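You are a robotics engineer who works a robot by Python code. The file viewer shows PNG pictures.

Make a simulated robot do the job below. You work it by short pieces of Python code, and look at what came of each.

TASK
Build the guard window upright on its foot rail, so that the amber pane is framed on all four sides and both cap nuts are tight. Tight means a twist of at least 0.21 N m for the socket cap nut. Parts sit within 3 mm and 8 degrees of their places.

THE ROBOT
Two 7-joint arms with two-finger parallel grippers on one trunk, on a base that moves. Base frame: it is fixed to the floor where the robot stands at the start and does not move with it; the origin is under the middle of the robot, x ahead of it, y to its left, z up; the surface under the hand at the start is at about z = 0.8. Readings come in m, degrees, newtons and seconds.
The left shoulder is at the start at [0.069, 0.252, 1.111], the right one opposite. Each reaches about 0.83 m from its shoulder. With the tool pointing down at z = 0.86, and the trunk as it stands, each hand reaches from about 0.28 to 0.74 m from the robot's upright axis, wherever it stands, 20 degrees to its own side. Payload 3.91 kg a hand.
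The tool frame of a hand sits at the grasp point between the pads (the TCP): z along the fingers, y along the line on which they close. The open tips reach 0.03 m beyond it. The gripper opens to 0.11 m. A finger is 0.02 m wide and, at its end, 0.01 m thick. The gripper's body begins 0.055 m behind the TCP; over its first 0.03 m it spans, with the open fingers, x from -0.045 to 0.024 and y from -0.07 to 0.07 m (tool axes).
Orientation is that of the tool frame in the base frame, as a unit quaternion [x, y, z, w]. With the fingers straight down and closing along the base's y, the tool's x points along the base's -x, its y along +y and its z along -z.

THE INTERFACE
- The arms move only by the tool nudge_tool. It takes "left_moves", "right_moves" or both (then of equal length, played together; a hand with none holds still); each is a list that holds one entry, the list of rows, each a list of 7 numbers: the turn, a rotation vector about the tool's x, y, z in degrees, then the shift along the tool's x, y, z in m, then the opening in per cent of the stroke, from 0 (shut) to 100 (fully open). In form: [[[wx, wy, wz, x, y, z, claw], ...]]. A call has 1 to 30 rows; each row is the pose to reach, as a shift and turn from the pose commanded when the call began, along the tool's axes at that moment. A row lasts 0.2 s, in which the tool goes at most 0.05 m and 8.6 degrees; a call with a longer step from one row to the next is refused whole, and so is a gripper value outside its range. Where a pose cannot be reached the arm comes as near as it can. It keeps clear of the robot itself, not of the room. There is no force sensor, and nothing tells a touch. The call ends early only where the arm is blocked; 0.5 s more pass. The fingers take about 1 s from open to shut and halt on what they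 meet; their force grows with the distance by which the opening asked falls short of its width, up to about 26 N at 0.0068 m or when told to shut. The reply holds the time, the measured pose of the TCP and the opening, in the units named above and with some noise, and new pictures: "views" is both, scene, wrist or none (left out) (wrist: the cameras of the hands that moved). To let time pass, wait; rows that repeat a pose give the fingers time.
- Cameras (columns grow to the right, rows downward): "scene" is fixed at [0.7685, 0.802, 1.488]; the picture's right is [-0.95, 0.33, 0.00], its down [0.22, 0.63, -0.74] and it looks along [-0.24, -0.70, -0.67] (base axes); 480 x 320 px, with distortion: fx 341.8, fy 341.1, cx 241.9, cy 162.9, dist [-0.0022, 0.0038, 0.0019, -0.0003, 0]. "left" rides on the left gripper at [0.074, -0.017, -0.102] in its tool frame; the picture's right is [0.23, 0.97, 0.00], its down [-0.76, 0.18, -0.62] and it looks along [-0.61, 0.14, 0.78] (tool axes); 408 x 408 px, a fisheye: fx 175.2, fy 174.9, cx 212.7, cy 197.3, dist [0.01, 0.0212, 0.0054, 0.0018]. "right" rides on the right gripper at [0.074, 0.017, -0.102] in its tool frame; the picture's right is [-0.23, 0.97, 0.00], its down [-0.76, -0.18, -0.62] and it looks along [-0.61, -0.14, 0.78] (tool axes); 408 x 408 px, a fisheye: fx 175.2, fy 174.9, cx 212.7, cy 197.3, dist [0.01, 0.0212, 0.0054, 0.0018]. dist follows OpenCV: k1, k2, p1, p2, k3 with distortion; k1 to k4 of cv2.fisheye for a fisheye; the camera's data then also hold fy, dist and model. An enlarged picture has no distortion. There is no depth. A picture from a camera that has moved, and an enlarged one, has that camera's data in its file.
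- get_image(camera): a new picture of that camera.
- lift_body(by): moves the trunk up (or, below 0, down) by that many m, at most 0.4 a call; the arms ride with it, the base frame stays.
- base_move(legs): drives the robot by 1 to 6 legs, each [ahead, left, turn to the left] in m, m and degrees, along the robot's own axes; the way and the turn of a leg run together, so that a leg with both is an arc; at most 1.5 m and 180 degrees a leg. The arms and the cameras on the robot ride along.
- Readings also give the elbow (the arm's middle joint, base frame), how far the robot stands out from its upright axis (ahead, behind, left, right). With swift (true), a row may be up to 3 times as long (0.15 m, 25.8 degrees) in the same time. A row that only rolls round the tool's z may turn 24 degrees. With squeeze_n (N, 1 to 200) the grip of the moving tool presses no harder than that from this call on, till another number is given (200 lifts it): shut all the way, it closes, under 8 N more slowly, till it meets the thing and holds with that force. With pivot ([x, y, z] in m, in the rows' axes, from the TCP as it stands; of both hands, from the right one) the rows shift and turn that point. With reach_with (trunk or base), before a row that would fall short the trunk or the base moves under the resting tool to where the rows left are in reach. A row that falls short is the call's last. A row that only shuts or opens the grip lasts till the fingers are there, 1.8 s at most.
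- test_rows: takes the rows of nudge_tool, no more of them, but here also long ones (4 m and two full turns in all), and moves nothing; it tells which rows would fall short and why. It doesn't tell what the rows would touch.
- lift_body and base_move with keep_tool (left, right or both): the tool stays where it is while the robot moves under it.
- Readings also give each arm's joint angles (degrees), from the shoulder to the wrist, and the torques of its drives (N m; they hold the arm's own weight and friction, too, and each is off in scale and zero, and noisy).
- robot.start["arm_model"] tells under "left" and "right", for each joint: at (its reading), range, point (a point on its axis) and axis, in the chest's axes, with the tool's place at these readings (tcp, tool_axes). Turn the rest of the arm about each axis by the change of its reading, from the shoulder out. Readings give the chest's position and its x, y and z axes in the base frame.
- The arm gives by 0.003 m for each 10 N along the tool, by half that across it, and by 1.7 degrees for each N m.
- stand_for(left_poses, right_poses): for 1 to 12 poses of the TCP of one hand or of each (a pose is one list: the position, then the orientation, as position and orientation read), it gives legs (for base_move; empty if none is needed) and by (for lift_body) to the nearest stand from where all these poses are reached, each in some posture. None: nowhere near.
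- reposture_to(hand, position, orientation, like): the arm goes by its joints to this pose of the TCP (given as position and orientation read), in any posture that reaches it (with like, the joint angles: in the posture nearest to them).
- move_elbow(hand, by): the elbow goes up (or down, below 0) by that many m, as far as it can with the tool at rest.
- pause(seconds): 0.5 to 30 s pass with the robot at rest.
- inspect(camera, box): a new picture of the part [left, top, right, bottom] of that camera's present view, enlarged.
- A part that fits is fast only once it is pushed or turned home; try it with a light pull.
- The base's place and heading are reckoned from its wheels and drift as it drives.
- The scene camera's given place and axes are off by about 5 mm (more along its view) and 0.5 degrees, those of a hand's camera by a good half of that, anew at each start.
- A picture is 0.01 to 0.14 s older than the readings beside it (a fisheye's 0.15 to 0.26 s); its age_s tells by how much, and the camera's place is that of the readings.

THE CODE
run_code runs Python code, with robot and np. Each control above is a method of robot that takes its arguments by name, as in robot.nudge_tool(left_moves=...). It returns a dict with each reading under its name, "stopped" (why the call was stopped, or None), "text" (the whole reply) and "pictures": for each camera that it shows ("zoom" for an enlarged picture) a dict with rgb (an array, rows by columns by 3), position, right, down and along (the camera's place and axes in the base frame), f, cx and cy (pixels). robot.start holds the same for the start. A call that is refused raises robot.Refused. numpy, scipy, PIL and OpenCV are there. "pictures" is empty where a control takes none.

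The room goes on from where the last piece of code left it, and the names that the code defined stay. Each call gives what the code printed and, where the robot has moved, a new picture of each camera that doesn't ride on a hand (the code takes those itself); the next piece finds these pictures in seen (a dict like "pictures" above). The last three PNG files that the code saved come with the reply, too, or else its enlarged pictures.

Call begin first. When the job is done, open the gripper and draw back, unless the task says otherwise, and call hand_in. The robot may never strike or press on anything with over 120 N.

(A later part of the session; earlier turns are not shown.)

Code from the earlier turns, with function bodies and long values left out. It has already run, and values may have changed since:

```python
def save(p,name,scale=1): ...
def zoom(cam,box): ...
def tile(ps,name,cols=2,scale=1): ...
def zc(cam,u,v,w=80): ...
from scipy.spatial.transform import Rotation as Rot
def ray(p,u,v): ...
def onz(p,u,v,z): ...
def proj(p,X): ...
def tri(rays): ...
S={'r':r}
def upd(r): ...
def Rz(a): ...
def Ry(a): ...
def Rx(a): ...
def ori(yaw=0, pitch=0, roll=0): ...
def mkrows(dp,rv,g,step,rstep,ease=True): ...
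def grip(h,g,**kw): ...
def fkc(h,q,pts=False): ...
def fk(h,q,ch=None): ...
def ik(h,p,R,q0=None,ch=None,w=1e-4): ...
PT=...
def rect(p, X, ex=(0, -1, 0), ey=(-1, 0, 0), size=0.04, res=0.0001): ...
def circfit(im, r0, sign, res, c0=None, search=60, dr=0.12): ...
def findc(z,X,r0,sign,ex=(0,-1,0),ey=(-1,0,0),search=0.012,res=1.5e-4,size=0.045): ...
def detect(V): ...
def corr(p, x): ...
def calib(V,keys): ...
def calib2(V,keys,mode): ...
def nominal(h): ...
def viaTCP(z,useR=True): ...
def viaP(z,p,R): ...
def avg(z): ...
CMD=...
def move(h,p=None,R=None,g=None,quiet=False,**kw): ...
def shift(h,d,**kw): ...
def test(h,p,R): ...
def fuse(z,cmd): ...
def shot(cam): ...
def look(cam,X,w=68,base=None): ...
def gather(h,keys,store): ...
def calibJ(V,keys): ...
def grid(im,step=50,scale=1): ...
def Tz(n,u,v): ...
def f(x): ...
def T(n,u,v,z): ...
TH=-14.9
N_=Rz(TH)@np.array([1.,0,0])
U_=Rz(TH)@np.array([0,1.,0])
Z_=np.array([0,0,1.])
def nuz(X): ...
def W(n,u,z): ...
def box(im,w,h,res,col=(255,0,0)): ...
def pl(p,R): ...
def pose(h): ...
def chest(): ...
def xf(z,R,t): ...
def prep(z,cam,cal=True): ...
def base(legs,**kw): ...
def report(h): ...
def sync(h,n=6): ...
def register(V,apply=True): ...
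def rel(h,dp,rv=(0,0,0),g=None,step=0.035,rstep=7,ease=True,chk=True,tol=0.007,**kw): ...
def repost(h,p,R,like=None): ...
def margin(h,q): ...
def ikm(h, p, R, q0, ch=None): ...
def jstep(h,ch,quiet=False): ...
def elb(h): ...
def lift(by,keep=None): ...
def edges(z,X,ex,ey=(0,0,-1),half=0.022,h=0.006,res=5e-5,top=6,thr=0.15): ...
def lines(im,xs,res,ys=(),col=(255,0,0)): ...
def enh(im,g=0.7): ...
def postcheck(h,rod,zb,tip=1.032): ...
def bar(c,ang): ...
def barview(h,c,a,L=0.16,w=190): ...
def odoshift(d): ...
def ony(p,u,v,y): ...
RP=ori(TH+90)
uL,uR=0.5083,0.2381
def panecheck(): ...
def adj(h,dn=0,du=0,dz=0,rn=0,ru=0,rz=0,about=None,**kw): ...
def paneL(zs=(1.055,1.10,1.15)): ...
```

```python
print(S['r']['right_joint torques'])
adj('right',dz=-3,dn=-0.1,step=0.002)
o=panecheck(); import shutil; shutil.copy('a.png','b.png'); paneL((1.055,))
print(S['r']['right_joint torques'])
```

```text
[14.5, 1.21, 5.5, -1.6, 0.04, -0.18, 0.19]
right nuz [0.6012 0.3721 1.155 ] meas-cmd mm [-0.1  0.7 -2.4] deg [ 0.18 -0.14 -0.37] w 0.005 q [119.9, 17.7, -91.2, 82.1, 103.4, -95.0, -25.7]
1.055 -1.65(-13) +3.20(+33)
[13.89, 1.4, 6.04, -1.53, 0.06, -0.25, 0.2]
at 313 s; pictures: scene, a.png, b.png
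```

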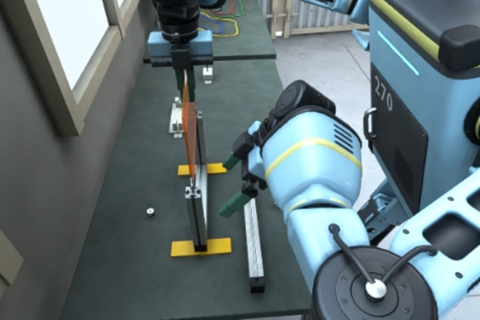

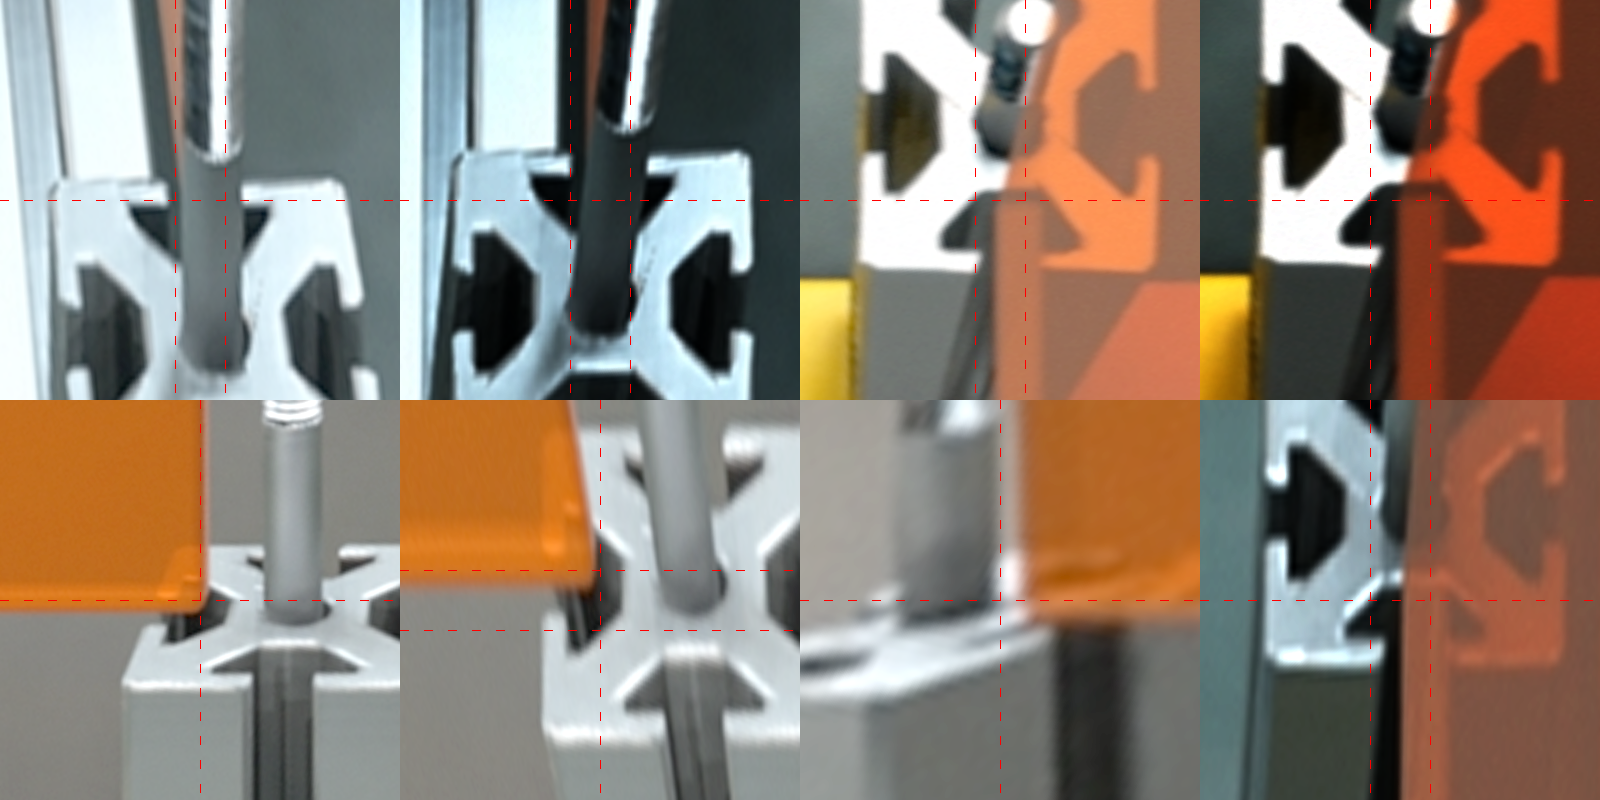

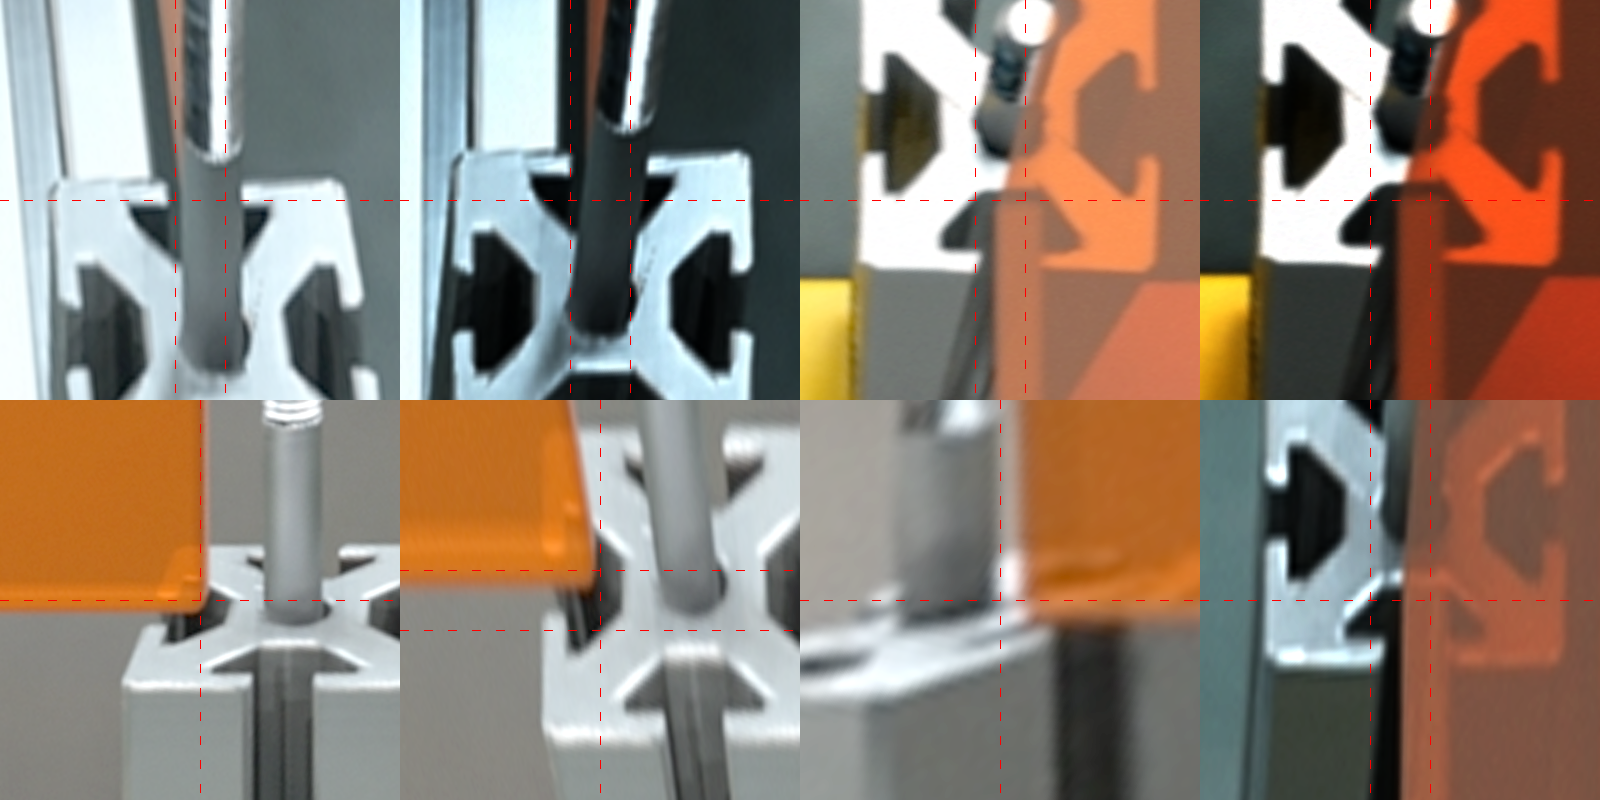

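```python
adj('right',dn=-0.55,step=0.002); upd(robot.pause(seconds=0.5)); paneL((1.055,))
adj('right',dz=-3,step=0.001);print(S['r']['right_joint torques'])
adj('right',dz=-3,step=0.001)
o=panecheck(); paneL((1.055,))
print(S['r']['right_joint torques'])
```

```text
right nuz [0.6007 0.3721 1.155 ] meas-cmd mm [-0.7  0.  -1. ] deg [ 0.18 -0.14 -0.37] w 0.005 q [119.9, 17.7, -91.2, 82.4, 103.4, -95.0, -25.6]
1.055 -2.45(-13) +2.40(+34)
right nuz [0.6007 0.3721 1.152 ] meas-cmd mm [ 0.3 -0.9 -1.4] deg [ 0.18 -0.14 -0.37] w 0.005 q [119.6, 17.8, -91.3, 82.4, 103.2, -94.8, -25.6]
[14.15, 1.53, 5.68, -1.9, 0.1, -0.25, 0.2]
right nuz [0.6007 0.3721 1.149 ] meas-cmd mm [-0.5 -0.2 -0. ] deg [ 0.18 -0.14 -0.37] w 0.005 q [119.5, 17.8, -91.3, 82.7, 103.1, -94.7, -25.4]
1.055 -2.55(-13) +2.30(+34)
[14.28, 1.59, 6.03, -1.8, 0.03, -0.23, 0.14]
at 317 s; pictures: scene, a.png
```

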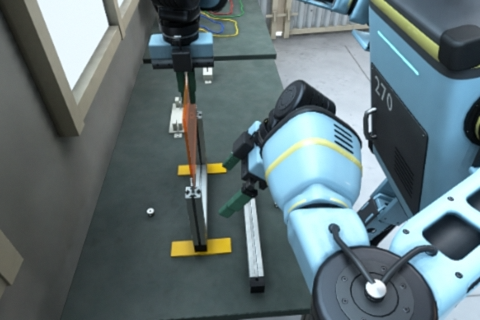

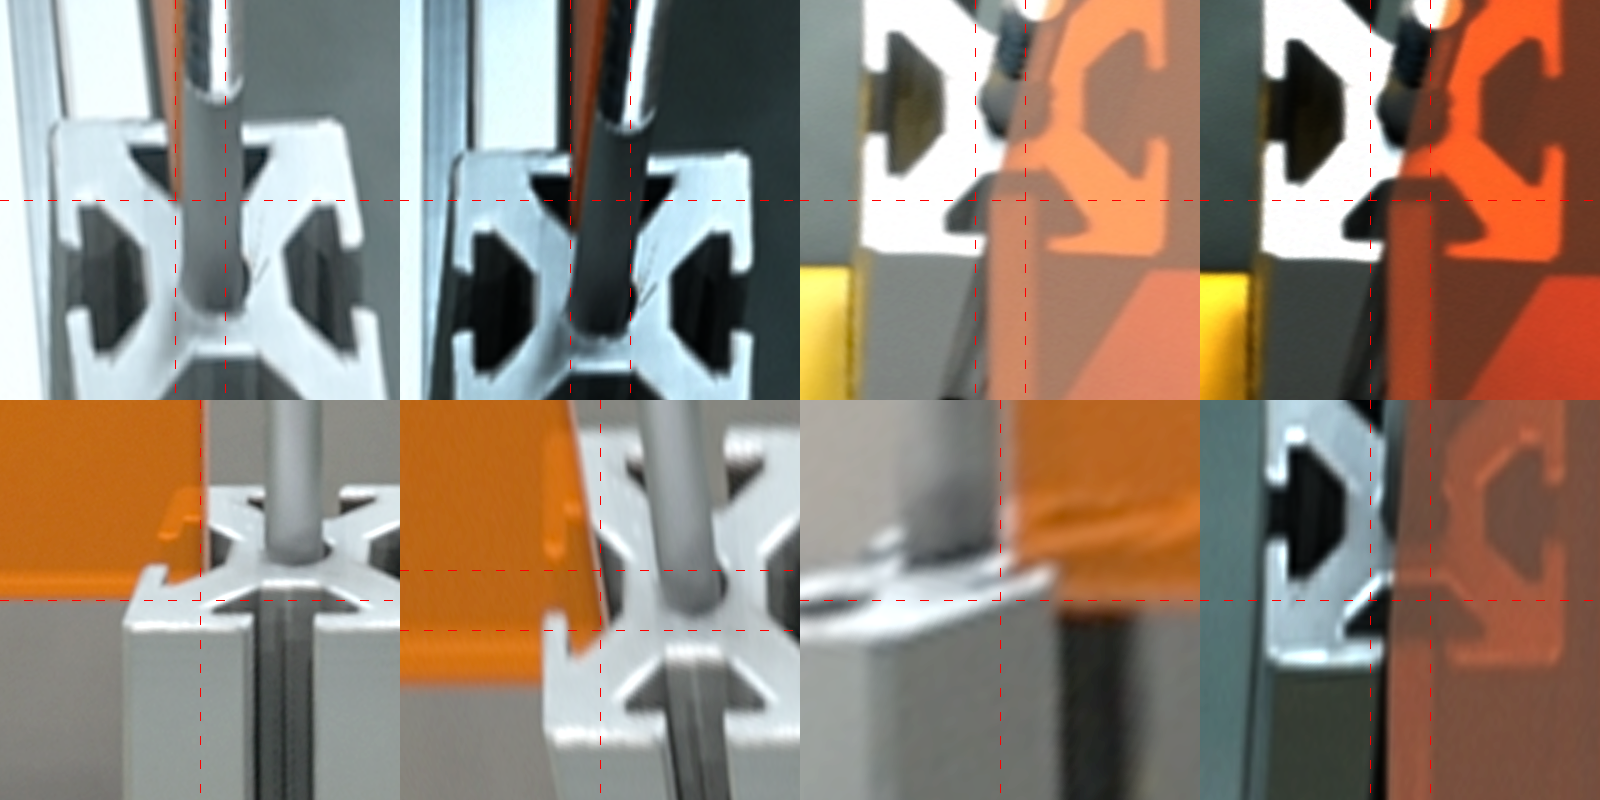

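```python
for dz in(-15,-30,-35,-35,-36):
    adj('right',dz=dz,step=0.007);print(S['r']['right_joint torques'])
upd(robot.pause(seconds=0.5))
zb=CMD['right'][0][2]-0.157;print(zb)
zl=look('left',W(0.6,0.47,0.84),w=68);zl2=look('left',W(0.6,0.28,0.84),w=68);zl3=look('left',W(0.6,0.499,1.01),w=80)
zs=look('scene',W(0.6,0.30,0.84),w=80)
tile([lines(enh(rect(zl,W(0.5975,0.475,zb),U_,-Z_,(0.06,0.04),1e-4)),[0],1e-4,[0]),lines(enh(rect(zl2,W(0.5975,0.27,zb),U_,-Z_,(0.06,0.04),1e-4)),[0],1e-4,[0]),
 lines(enh(rect(zl3,W(0.5975,0.499,zb+0.172),U_,-Z_,(0.06,0.04),1e-4)),[0],1e-4,[0]),enh(zs['rgb'])],'a.png',2)
```

```text
right nuz [0.6007 0.3721 1.134 ] meas-cmd mm [ 0.4  0.7 -1.3] deg [ 0.18 -0.14 -0.37] w 0.005 q [118.0, 18.1, -91.8, 83.5, 101.8, -93.4, -25.1]
[14.54, 1.57, 5.87, -1.35, -0.09, -0.16, 0.15]
right nuz [0.6007 0.3721 1.104 ] meas-cmd mm [-1.7  0.1  0.5] deg [ 0.11 -0.23 -0.37] w 0.005 q [115.3, 18.6, -93.8, 85.0, 99.8, -90.3, -24.5]
[13.73, 1.48, 5.78, -1.16, -0.01, -0.13, 0.15]
right nuz [0.6007 0.3721 1.069 ] meas-cmd mm [ 0.4 -0.3 -1.4] deg [ 0.18 -0.14 -0.37] w 0.005 q [112.0, 18.6, -95.0, 85.6, 96.9, -87.7, -24.1]
[14.27, 0.89, 6.12, -1.04, 0.03, -0.21, 0.15]
right nuz [0.6007 0.3721 1.034 ] meas-cmd mm [ 0.8 -0.9 -1. ] deg [ 0.18 -0.14 -0.37] w 0.005 q [109.5, 18.5, -97.5, 85.9, 94.8, -84.3, -23.8]
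[14.48, 0.08, 5.74, -1.06, 0.05, -0.25, 0.15]
right nuz [0.6007 0.3721 0.998 ] meas-cmd mm [ 0.6  0.2 -1.6] deg [-0.   -0.   -0.46] w 0.005 q [106.1, 18.1, -98.7, 85.2, 91.8, -81.7, -23.8]
[14.03, 0.62, 6.07, -0.43, -0.02, -0.14, 0.08]
0.8410000000000006
at 326 s; pictures: scene, a.png
```

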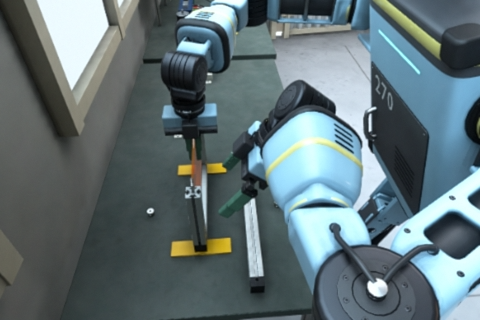

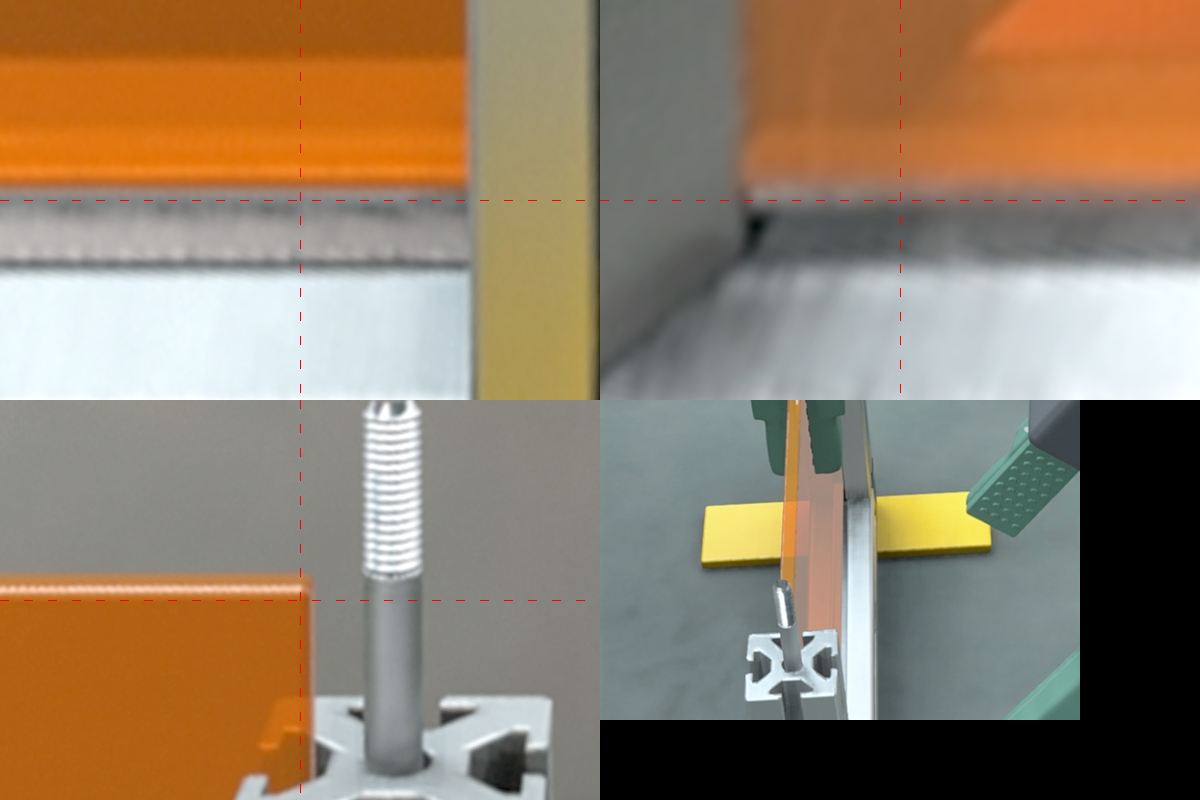

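```python
def panetop():
    upd(robot.pause(seconds=0.5))
    zb=CMD['right'][0][2]-0.157
    zl=look('left',W(0.6,0.47,0.84),w=68);zl2=look('left',W(0.6,0.28,0.84),w=68);zl3=look('left',W(0.6,0.499,1.0),w=80);zl4=look('left',W(0.6,0.25,1.0),w=68)
    print(zb,S['r']['right_joint torques'])
    return [lines(enh(rect(z,W(0.5975,u,zz),U_,-Z_,(0.04,0.03),1e-4)),[0],1e-4,[0]) for z,u,zz in((zl,0.48,0.836),(zl2,0.265,0.836),(zl3,0.499,zb+0.172),(zl4,0.25,zb+0.172))]
A=[]
for dz in(-5,-3,-3):
    adj('right',dz=dz,step=0.0015); A+=panetop()
tile(A,'a.png',4)
```

```text
right nuz [0.6007 0.3721 0.993 ] meas-cmd mm [ 0.6  0.2 -0.6] deg [-0.   -0.   -0.37] w 0.005 q [105.6, 18.1, -98.9, 85.1, 91.5, -81.4, -23.8]
0.8360000000000006 [14.58, 0.54, 6.26, -0.16, -0.06, -0.16, 0.13]
right nuz [0.6007 0.3721 0.99  ] meas-cmd mm [ 0.1  0.6 -0.8] deg [ 0.07  0.09 -0.37] w 0.005 q [105.3, 18.1, -99.0, 85.0, 91.3, -81.2, -23.8]
0.8330000000000006 [14.97, 1.12, 5.96, -0.28, -0.28, -0.05, -0.03]
right nuz [0.6007 0.3721 0.987 ] meas-cmd mm [-0.3 -1.  -1.1] deg [-0.05 -0.25 -0.05] w 0.005 q [105.0, 18.3, -99.2, 85.4, 90.7, -80.8, -23.7]
0.8300000000000006 [14.54, 0.3, 6.04, -0.01, -0.6, -0.11, 0.0]
at 331 s; pictures: scene, a.png
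```

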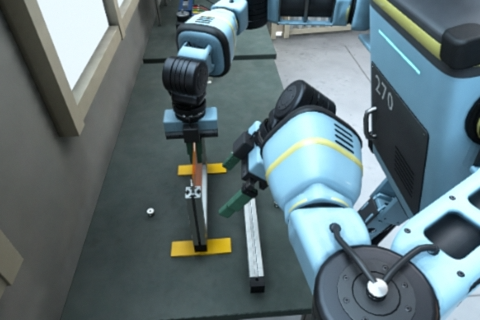

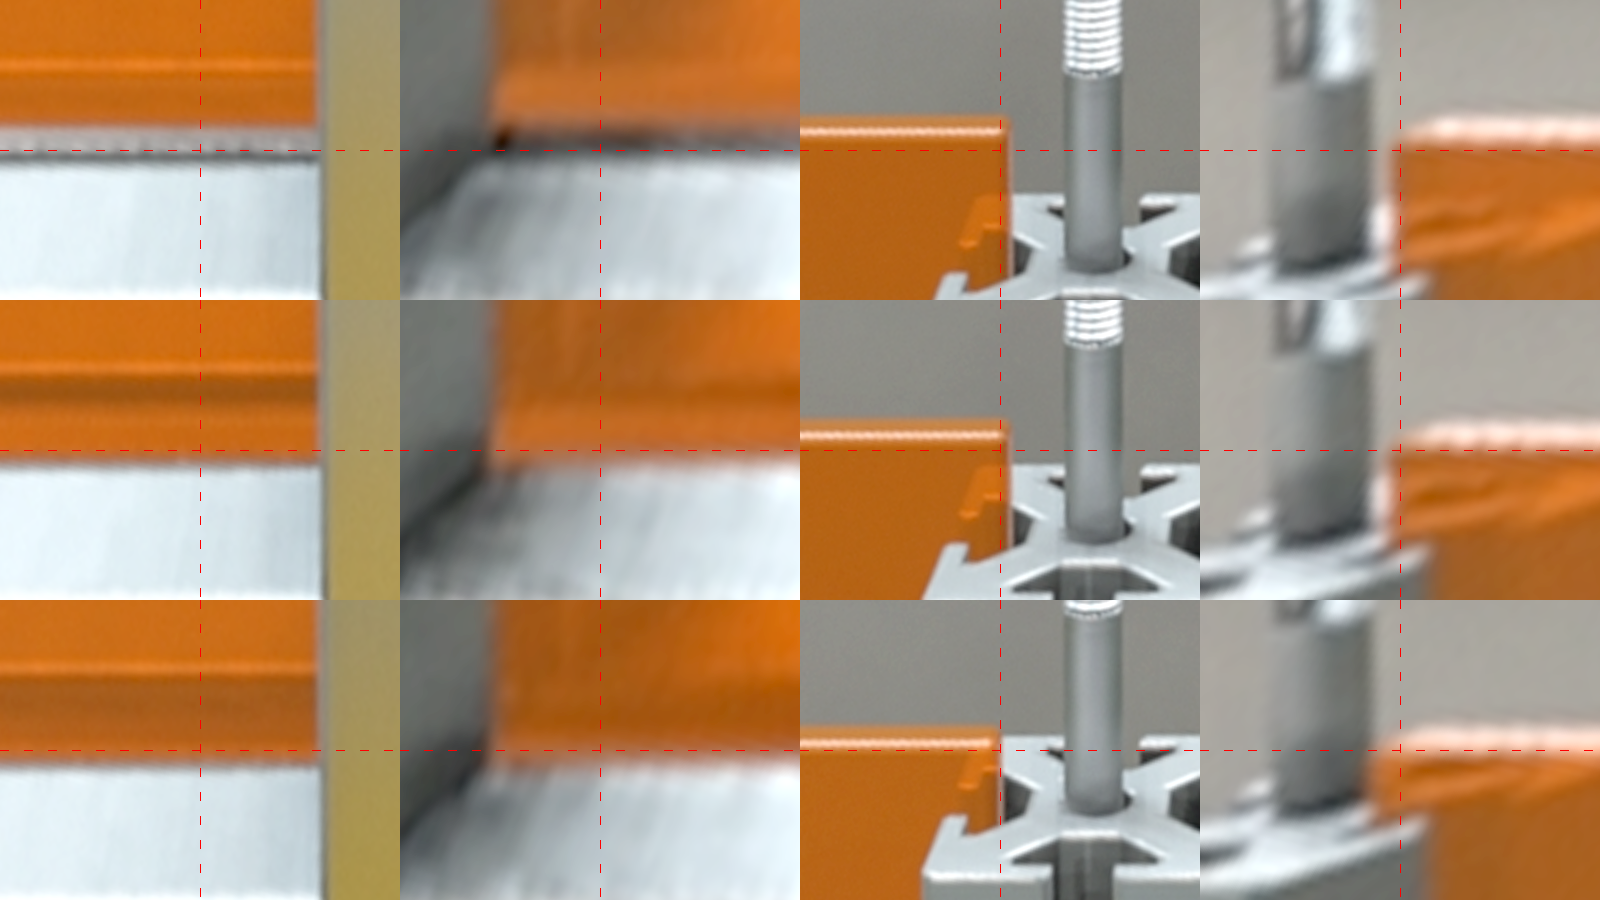

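```python
A=[]
adj('right',dz=-1.5,du=0.3,step=0.0015); A+=panetop()
grip('right',10);grip('right',35); A+=panetop()
adj('right',dz=70,step=0.015)
tile(A,'a.png',4)
z=look('right',W(0.6,0.30,1.0),w=200)
save({'rgb':lines(enh(rect(z,W(0.6,0.27,0.998),-U_,-N_,(0.12,0.05),1e-4)),[],1e-4,[0])},'b.png')
```

```text
right nuz [0.6007 0.3724 0.9855] meas-cmd mm [-0.4 -0.2 -0.6] deg [ 0.02 -0.16 -0.21] w 0.005 q [104.8, 18.2, -99.2, 85.2, 90.7, -80.8, -23.8]
0.8285000000000007 [14.09, 0.81, 5.93, -0.04, -0.4, 0.01, 0.05]
right width 0.011
right width 0.0387
0.8285000000000007 [13.84, 0.29, 5.45, -0.35, 0.06, -0.18, 0.14]
right nuz [0.6007 0.3724 1.0555] meas-cmd mm [-1.2 -0.1 -0.8] deg [ 0.18 -0.14 -0.21] w 0.0387 q [110.9, 18.7, -95.6, 85.9, 95.9, -86.6, -24.0]
at 336 s; pictures: scene, a.png, b.png
```

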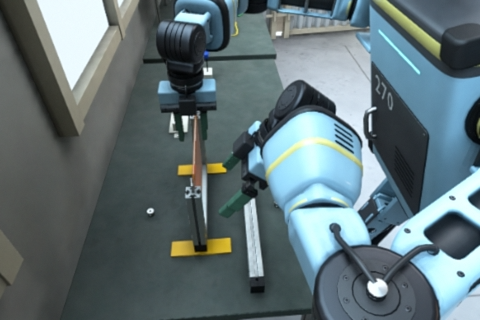

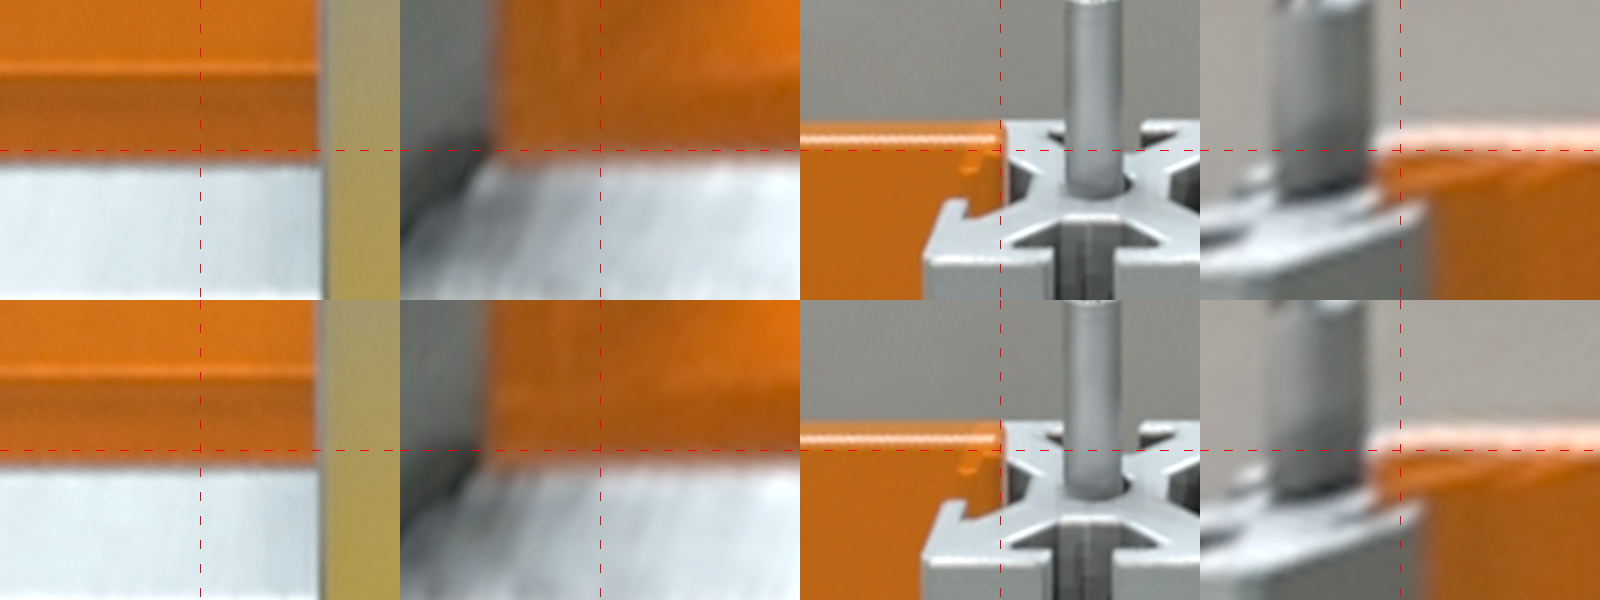

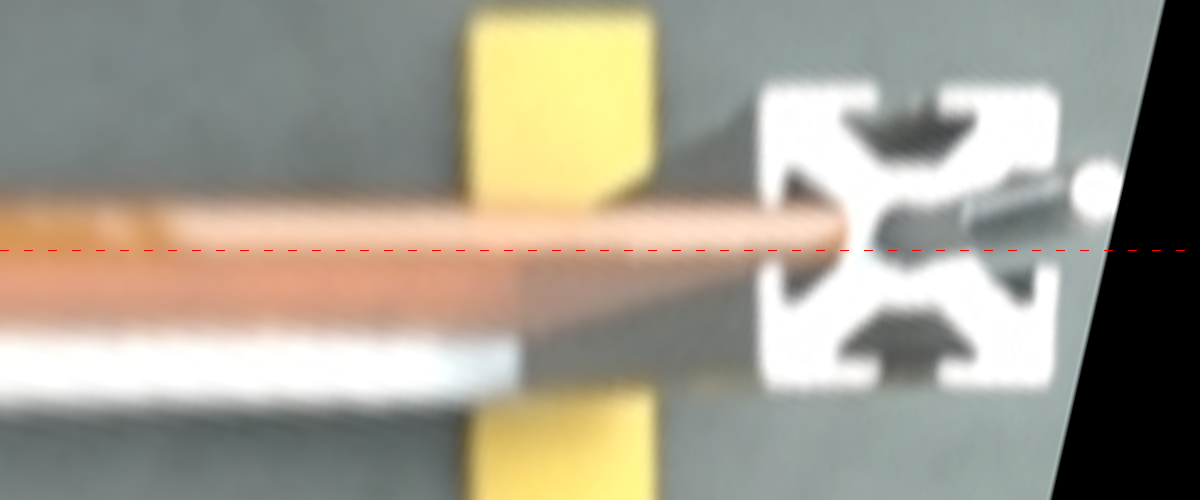

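```python
move('left',W(0.46,0.74,1.09),ori(TH-10,15))
move('right',W(0.50,0.33,1.08),RP,g=55)
cT=(PT['hL']+PT['hR'])/2; aT=(PT['hL']-PT['hR']);aT[2]=0;aT/=np.linalg.norm(aT); angT=np.degrees(np.arctan2(aT[0],aT[1]));print(nuz(cT),angT)
for h in('right','left'):
    for yaw in(90-angT,-90-angT):
        print(h,yaw,test(h,np.r_[cT[:2],0.834],ori(yaw))[:330]); 
print(test('left',W(0.6,0.373,1.06),ori(TH+90)))
```

```text
left nuz [0.46 0.74 1.09] meas-cmd mm [-1.4 -0.5 -1.3] deg [0.42 0.05 0.01] w 0.1102 q [101.2, 75.7, -75.9, 137.5, -94.8, 88.8, -128.1]
right nuz [0.5  0.33 1.08] meas-cmd mm [-0.6  1.  -1.7] deg [ 0.11 -0.23  0.25] w 0.0609 q [114.9, 31.7, -94.4, 113.4, 98.1, -87.3, -9.6]
[0.4774 0.4803 0.8304] 15.782263582502887
right 74.21773641749711 every row is in reach
right -105.78226358250289 right hand would fall short: row 1 (row 1: joint 7 at its end (1 is at the shoulder); short by 0.005 m and 3.0 degrees; another posture of the arm reaches the last pose; with reach_with the robot looks for a place from which the rows are in reach)
left 74.21773641749711 every row is in reach
left -105.78226358250289 left hand would fall short: row 1 (row 1: joint 7 at its end (1 is at the shoulder); short by 0.012 m and 3.0 degrees; another posture of the arm reaches the last pose; with reach_with the robot looks for a place from which the rows are in reach)
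every row is in reach
at 340 s; pictures: scene
```

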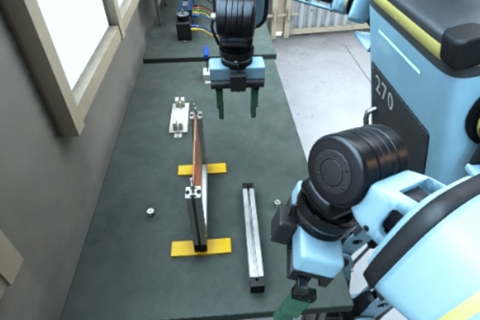

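```python
RT=ori(90-angT)
move('left',W(0.44,0.80,1.10),ori(TH-10,10))
move('right',np.r_[cT[:2],1.0],RT)
move('right',np.r_[cT[:2],0.90],RT,step=0.02)
upd(robot.pause(seconds=0.5))
z=look('right',PT['hR']+0.05*aT,w=150)
im=rect(z,PT['hR']+0.06*aT,ex=-aT,ey=np.cross(aT,Z_)*-1,size=(0.2,0.07),res=1.5e-4)
save({'rgb':lines(im,[0.06],1.5e-4,[-0.015,0,0.015])},'a.png')
```

```text
left nuz [0.44 0.8  1.1 ] meas-cmd mm [ 0.3  0.  -0.4] deg [ 0.04 -0.   -0.28] w 0.1102 q [103.6, 85.3, -76.2, 133.9, -87.8, 91.4, -141.0]
right nuz [0.4774 0.4803 1.    ] meas-cmd mm [ 1.9 -0.2  0. ] deg [-0.16 -0.02  0.15] w 0.0609 q [107.2, 6.1, -99.0, 99.1, 91.0, -81.1, 3.0]
right nuz [0.4774 0.4803 0.9   ] meas-cmd mm [-0.1  0.4 -0.3] deg [0.   0.   0.15] w 0.0609 q [98.3, 3.9, -106.7, 94.1, 81.8, -73.5, 2.6]
at 346 s; pictures: scene, a.png
```

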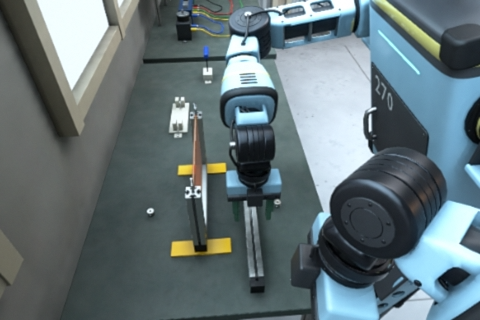

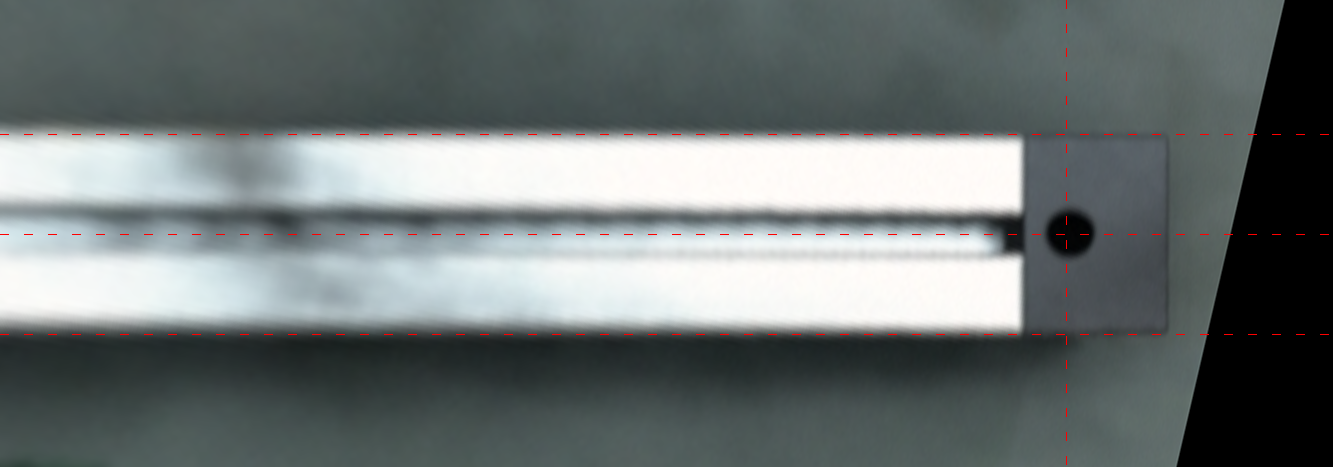

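```python
RT=ori(90-angT-0.25); gT=np.r_[cT[:2],0.835]+0.0005*N_
move('right',gT+[0,0,0.035],RT,step=0.015)
move('right',gT,RT,step=0.012)
tile([shot('right'),look('scene',gT,w=130)],'a.png',2,1.7)
```

```text
right nuz [0.4779 0.4803 0.87  ] meas-cmd mm [ 0.2  0.4 -1.4] deg [ 0.    0.   -0.08] w 0.0609 q [95.2, 3.3, -108.5, 91.6, 79.1, -71.6, 2.5]
right nuz [0.4779 0.4803 0.835 ] meas-cmd mm [ 0.3 -0.2 -1. ] deg [-0.16 -0.02 -0.08] w 0.0609 q [91.8, 2.0, -111.0, 87.6, 77.0, -68.6, 1.2]
at 349 s; pictures: scene, a.png
```

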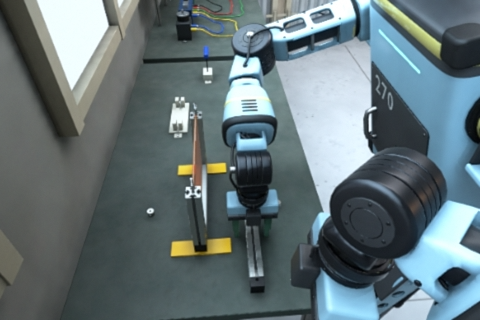

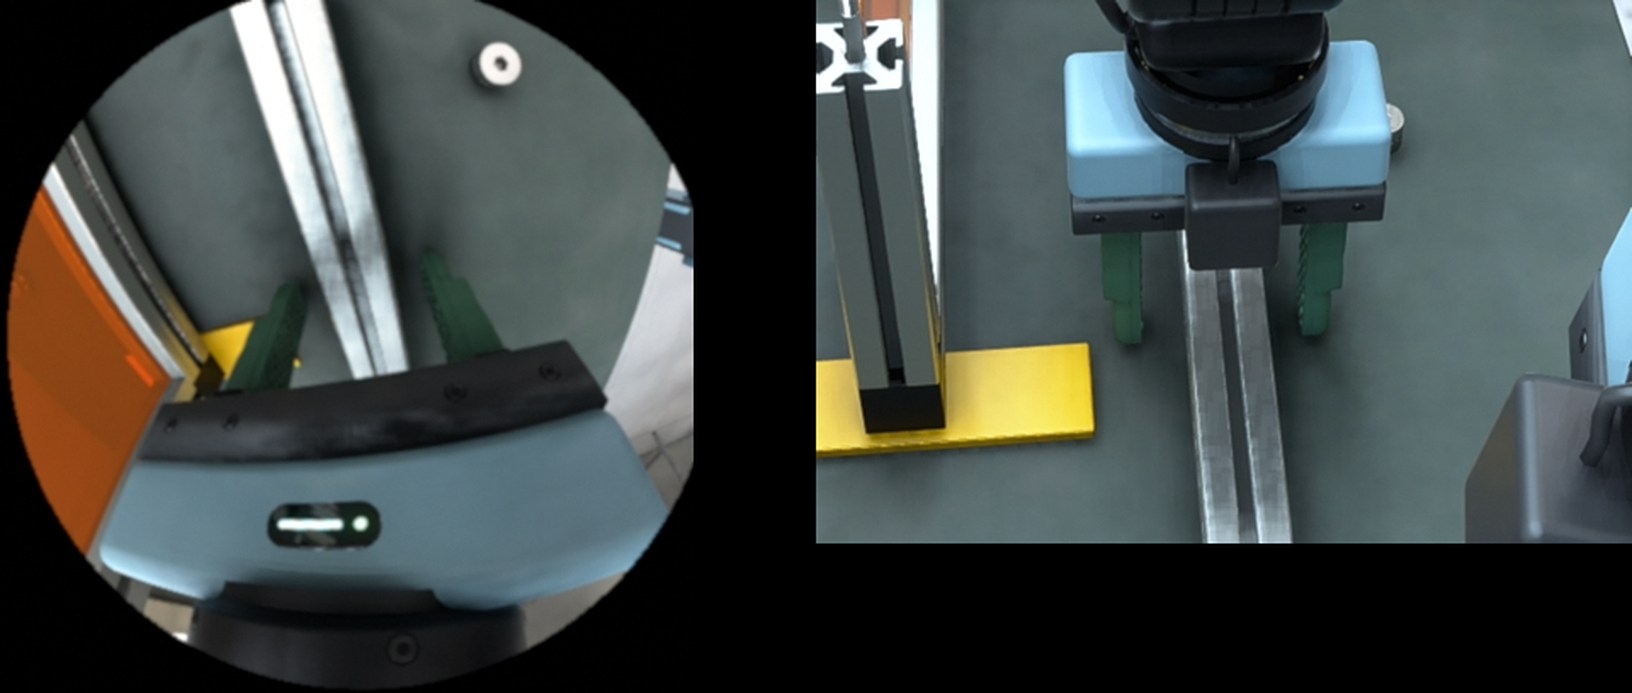

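```python
grip('right',0);upd(robot.pause(seconds=0.5))
shift('right',[0,0,0.04],step=0.012)
move('right',W(0.48,0.40,1.0),RP)
move('right',W(0.50,0.373,1.13),RP)
move('right',W(0.6007,0.373,1.17),RP)
for p_,R in [(W(0.56,0.70,1.07),ori(TH-45,62)),(W(0.55,0.72,1.07),ori(TH-55,60))]:
    t=test('left',p_,R);print(t)
    if 'every' in t: move('left',p_,R);break
upd(robot.pause(seconds=0.5))
tile([shot('left'),look('left',W(0.6,0.48,1.135),w=90)],'a.png',2,2)
```

```text
right width 0.0298
right nuz [0.4779 0.4803 0.875 ] meas-cmd mm [ 0.1 -0.1 -2.8] deg [-0.16 -0.02 -0.08] w 0.0299 q [96.2, 3.2, -108.8, 92.0, 80.1, -71.3, 2.6]
right nuz [0.48 0.4  1.  ] meas-cmd mm [-0.7 -0.8  0.1] deg [ 0.04 -0.32 -0.16] w 0.0299 q [108.6, 19.6, -100.9, 110.5, 89.7, -79.6, 0.3]
right nuz [0.5   0.373 1.13 ] meas-cmd mm [-0.  -1.6 -1.8] deg [-0.05 -0.25 -0.16] w 0.0299 q [119.6, 24.5, -91.6, 107.5, 104.1, -90.3, -7.5]
right nuz [0.6007 0.373  1.17  ] meas-cmd mm [ 0.2  0.1 -1.3] deg [ 0.11 -0.23 -0.16] w 0.0299 q [120.5, 17.2, -90.5, 81.0, 104.1, -96.2, -25.9]
every row is in reach
left nuz [0.56 0.7  1.07] meas-cmd mm [-0.7  0.7  0.3] deg [-0.16 -0.14  0.22] w 0.1102 q [133.8, 79.1, -136.0, 126.1, -102.5, 10.8, -173.0]
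at 360 s; pictures: scene, a.png
```

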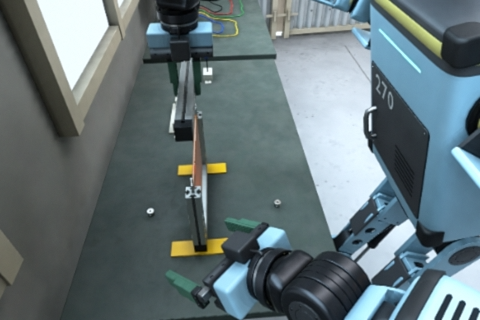

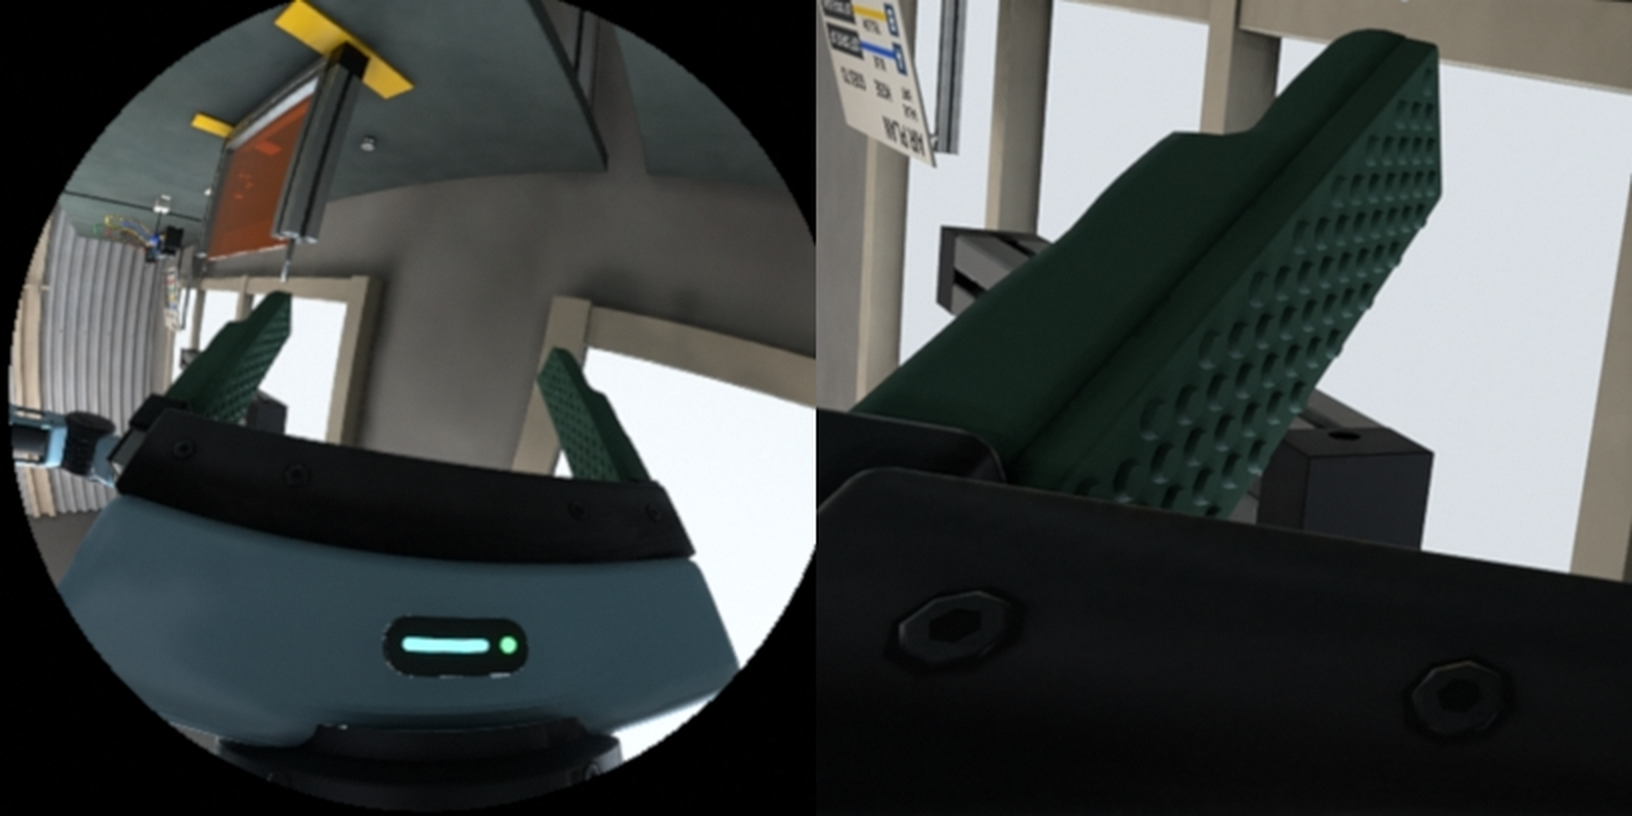

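```python
move('left',W(0.50,0.68,1.07),ori(TH-20,35))
move('left',W(0.525,0.535,1.075),ori(TH-5,40))
move('right',W(0.6007,0.373,1.079),RP,step=0.02)
def railcheck():
    upd(robot.pause(seconds=0.5))
    zt=CMD['right'][0][2]-0.006; zb=zt-0.03
    sL=look('scene',W(0.6,0.508,zt-0.025),w=80); sR=look('scene',W(0.6,0.238,zt-0.01),w=80)
    zl=look('left',W(0.59,0.508,zb),w=80); zl2=look('left',W(0.59,0.238,zb),w=68); zr=look('right',W(0.6,0.285,zt),w=90)
    r_=1e-4;ims=[]
    for z,u,nm in((sL,uL,'L'),(sR,uR,'R')):
        try:
            Y,r,e,im=findc(z,W(0.6,u,zt),0.0036,1,ex=N_,ey=U_,search=0.005,res=1e-4,size=0.04); print(nm,'hole n,u mm',(nuz(Y)-[0.6,u,zt])*1e3,r,e); ims.append(lines(enh(im),[0],r_,[0]))
        except Exception as ex: print(ex); ims.append(np.zeros((400,400,3),np.uint8))
    ims+=[lines(enh(rect(sL,W(0.6,uL+0.015,zb),N_,-Z_,(0.04,0.04),r_)),[-0.015,0,0.015],r_,[0]),
          lines(enh(rect(zr,W(0.6,0.29,zt),N_,U_,(0.04,0.04),r_)),[-0.015,0,0.015],r_,[0]),
          lines(enh(rect(zl,W(0.585,uL,zb),U_,-Z_,(0.04,0.04),r_)),[-0.007,0,0.015],r_,[0]),
          lines(enh(rect(zl,W(0.6,uL,zb-0.005),U_,-Z_,(0.04,0.04),r_)),[0],r_,[0]),
          lines(enh(rect(zl2,W(0.585,uR,zb),U_,-Z_,(0.04,0.04),r_)),[0.007,0,-0.015],r_,[0]),
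          lines(enh(rect(zl2,W(0.6,uR,zb-0.005),U_,-Z_,(0.04,0.04),r_)),[0],r_,[0])]
    tile(ims,'a.png',4); print(zb,S['r']['right_joint torques']); return sL,sR,zl,zl2,zr
# rod tips as the scene camera sees them, before the rail hides them
o=railcheck()
```

```text
left nuz [0.5  0.68 1.07] meas-cmd mm [-2.   0.8  0.2] deg [ 0.19 -0.16  0.28] w 0.1102 q [132.9, 70.1, -120.8, 142.2, -118.8, 59.9, -118.9]
left nuz [0.525 0.535 1.075] meas-cmd mm [-1.3  0.7 -0.1] deg [ 0.28  0.21 -0.01] w 0.1102 q [124.9, 32.2, -110.8, 134.2, -125.5, 78.4, -75.3]
right nuz [0.6007 0.373  1.079 ] meas-cmd mm [-0.2  0.5 -0.1] deg [ 0.04 -0.32 -0.16] w 0.0299 q [114.4, 18.5, -96.1, 85.7, 98.8, -87.5, -23.8]
L hole n,u mm [ 0.7574 -0.4151  0.    ] 0.003518324069406655 3.7558888253852275e-05
R hole n,u mm [-5.2896  3.9352  0.    ] 0.0033790211095804743 0.000377718799016132
1.043 [14.37, 0.12, 6.01, -1.06, 0.07, -0.22, 0.12]
at 367 s; pictures: scene, a.png
```

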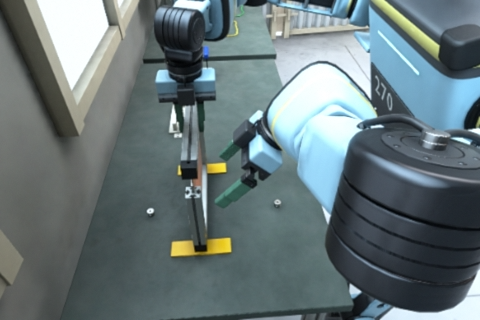

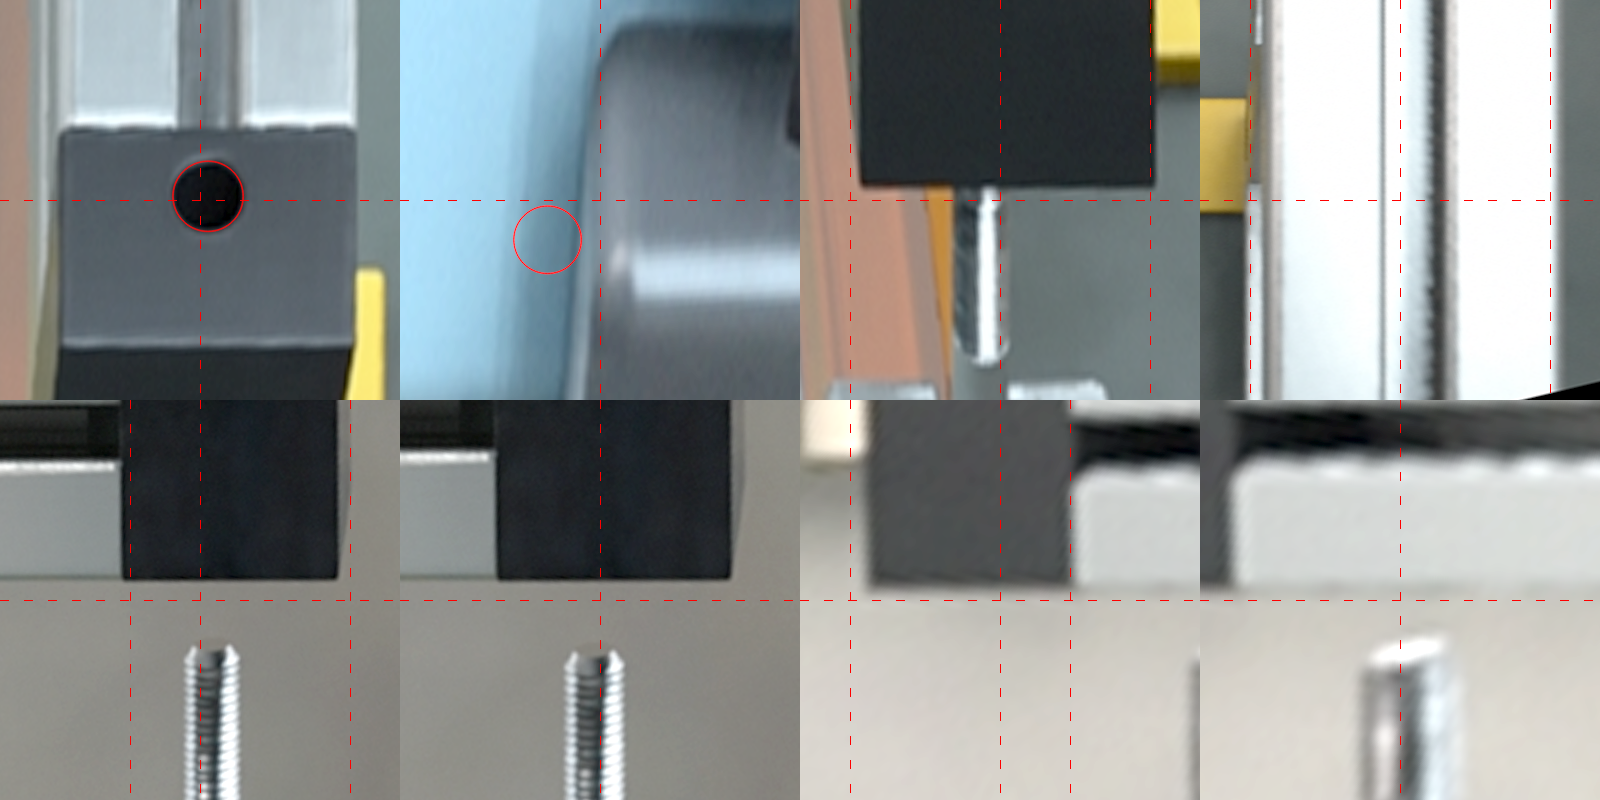

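```python
adj('right',dn=-0.6,du=0.4,dz=-4.5,rz=0.1,step=0.002)
o=railcheck()
```

```text
right nuz [0.6001 0.3734 1.0745] meas-cmd mm [-0.3  0.8  0.1] deg [-0.05 -0.25 -0.26] w 0.0299 q [114.0, 18.5, -96.2, 85.9, 98.5, -87.2, -23.6]
L hole n,u mm [ 0.14   -0.7623  0.    ] 0.0035421823909831335 4.64756098301546e-05
R hole n,u mm [5.2517 3.6651 0.    ] 0.003426652288395316 0.00019311816663170804
1.0385 [14.54, 0.88, 6.28, -0.64, 0.0, -0.22, 0.12]
at 368 s; pictures: scene, a.png
```

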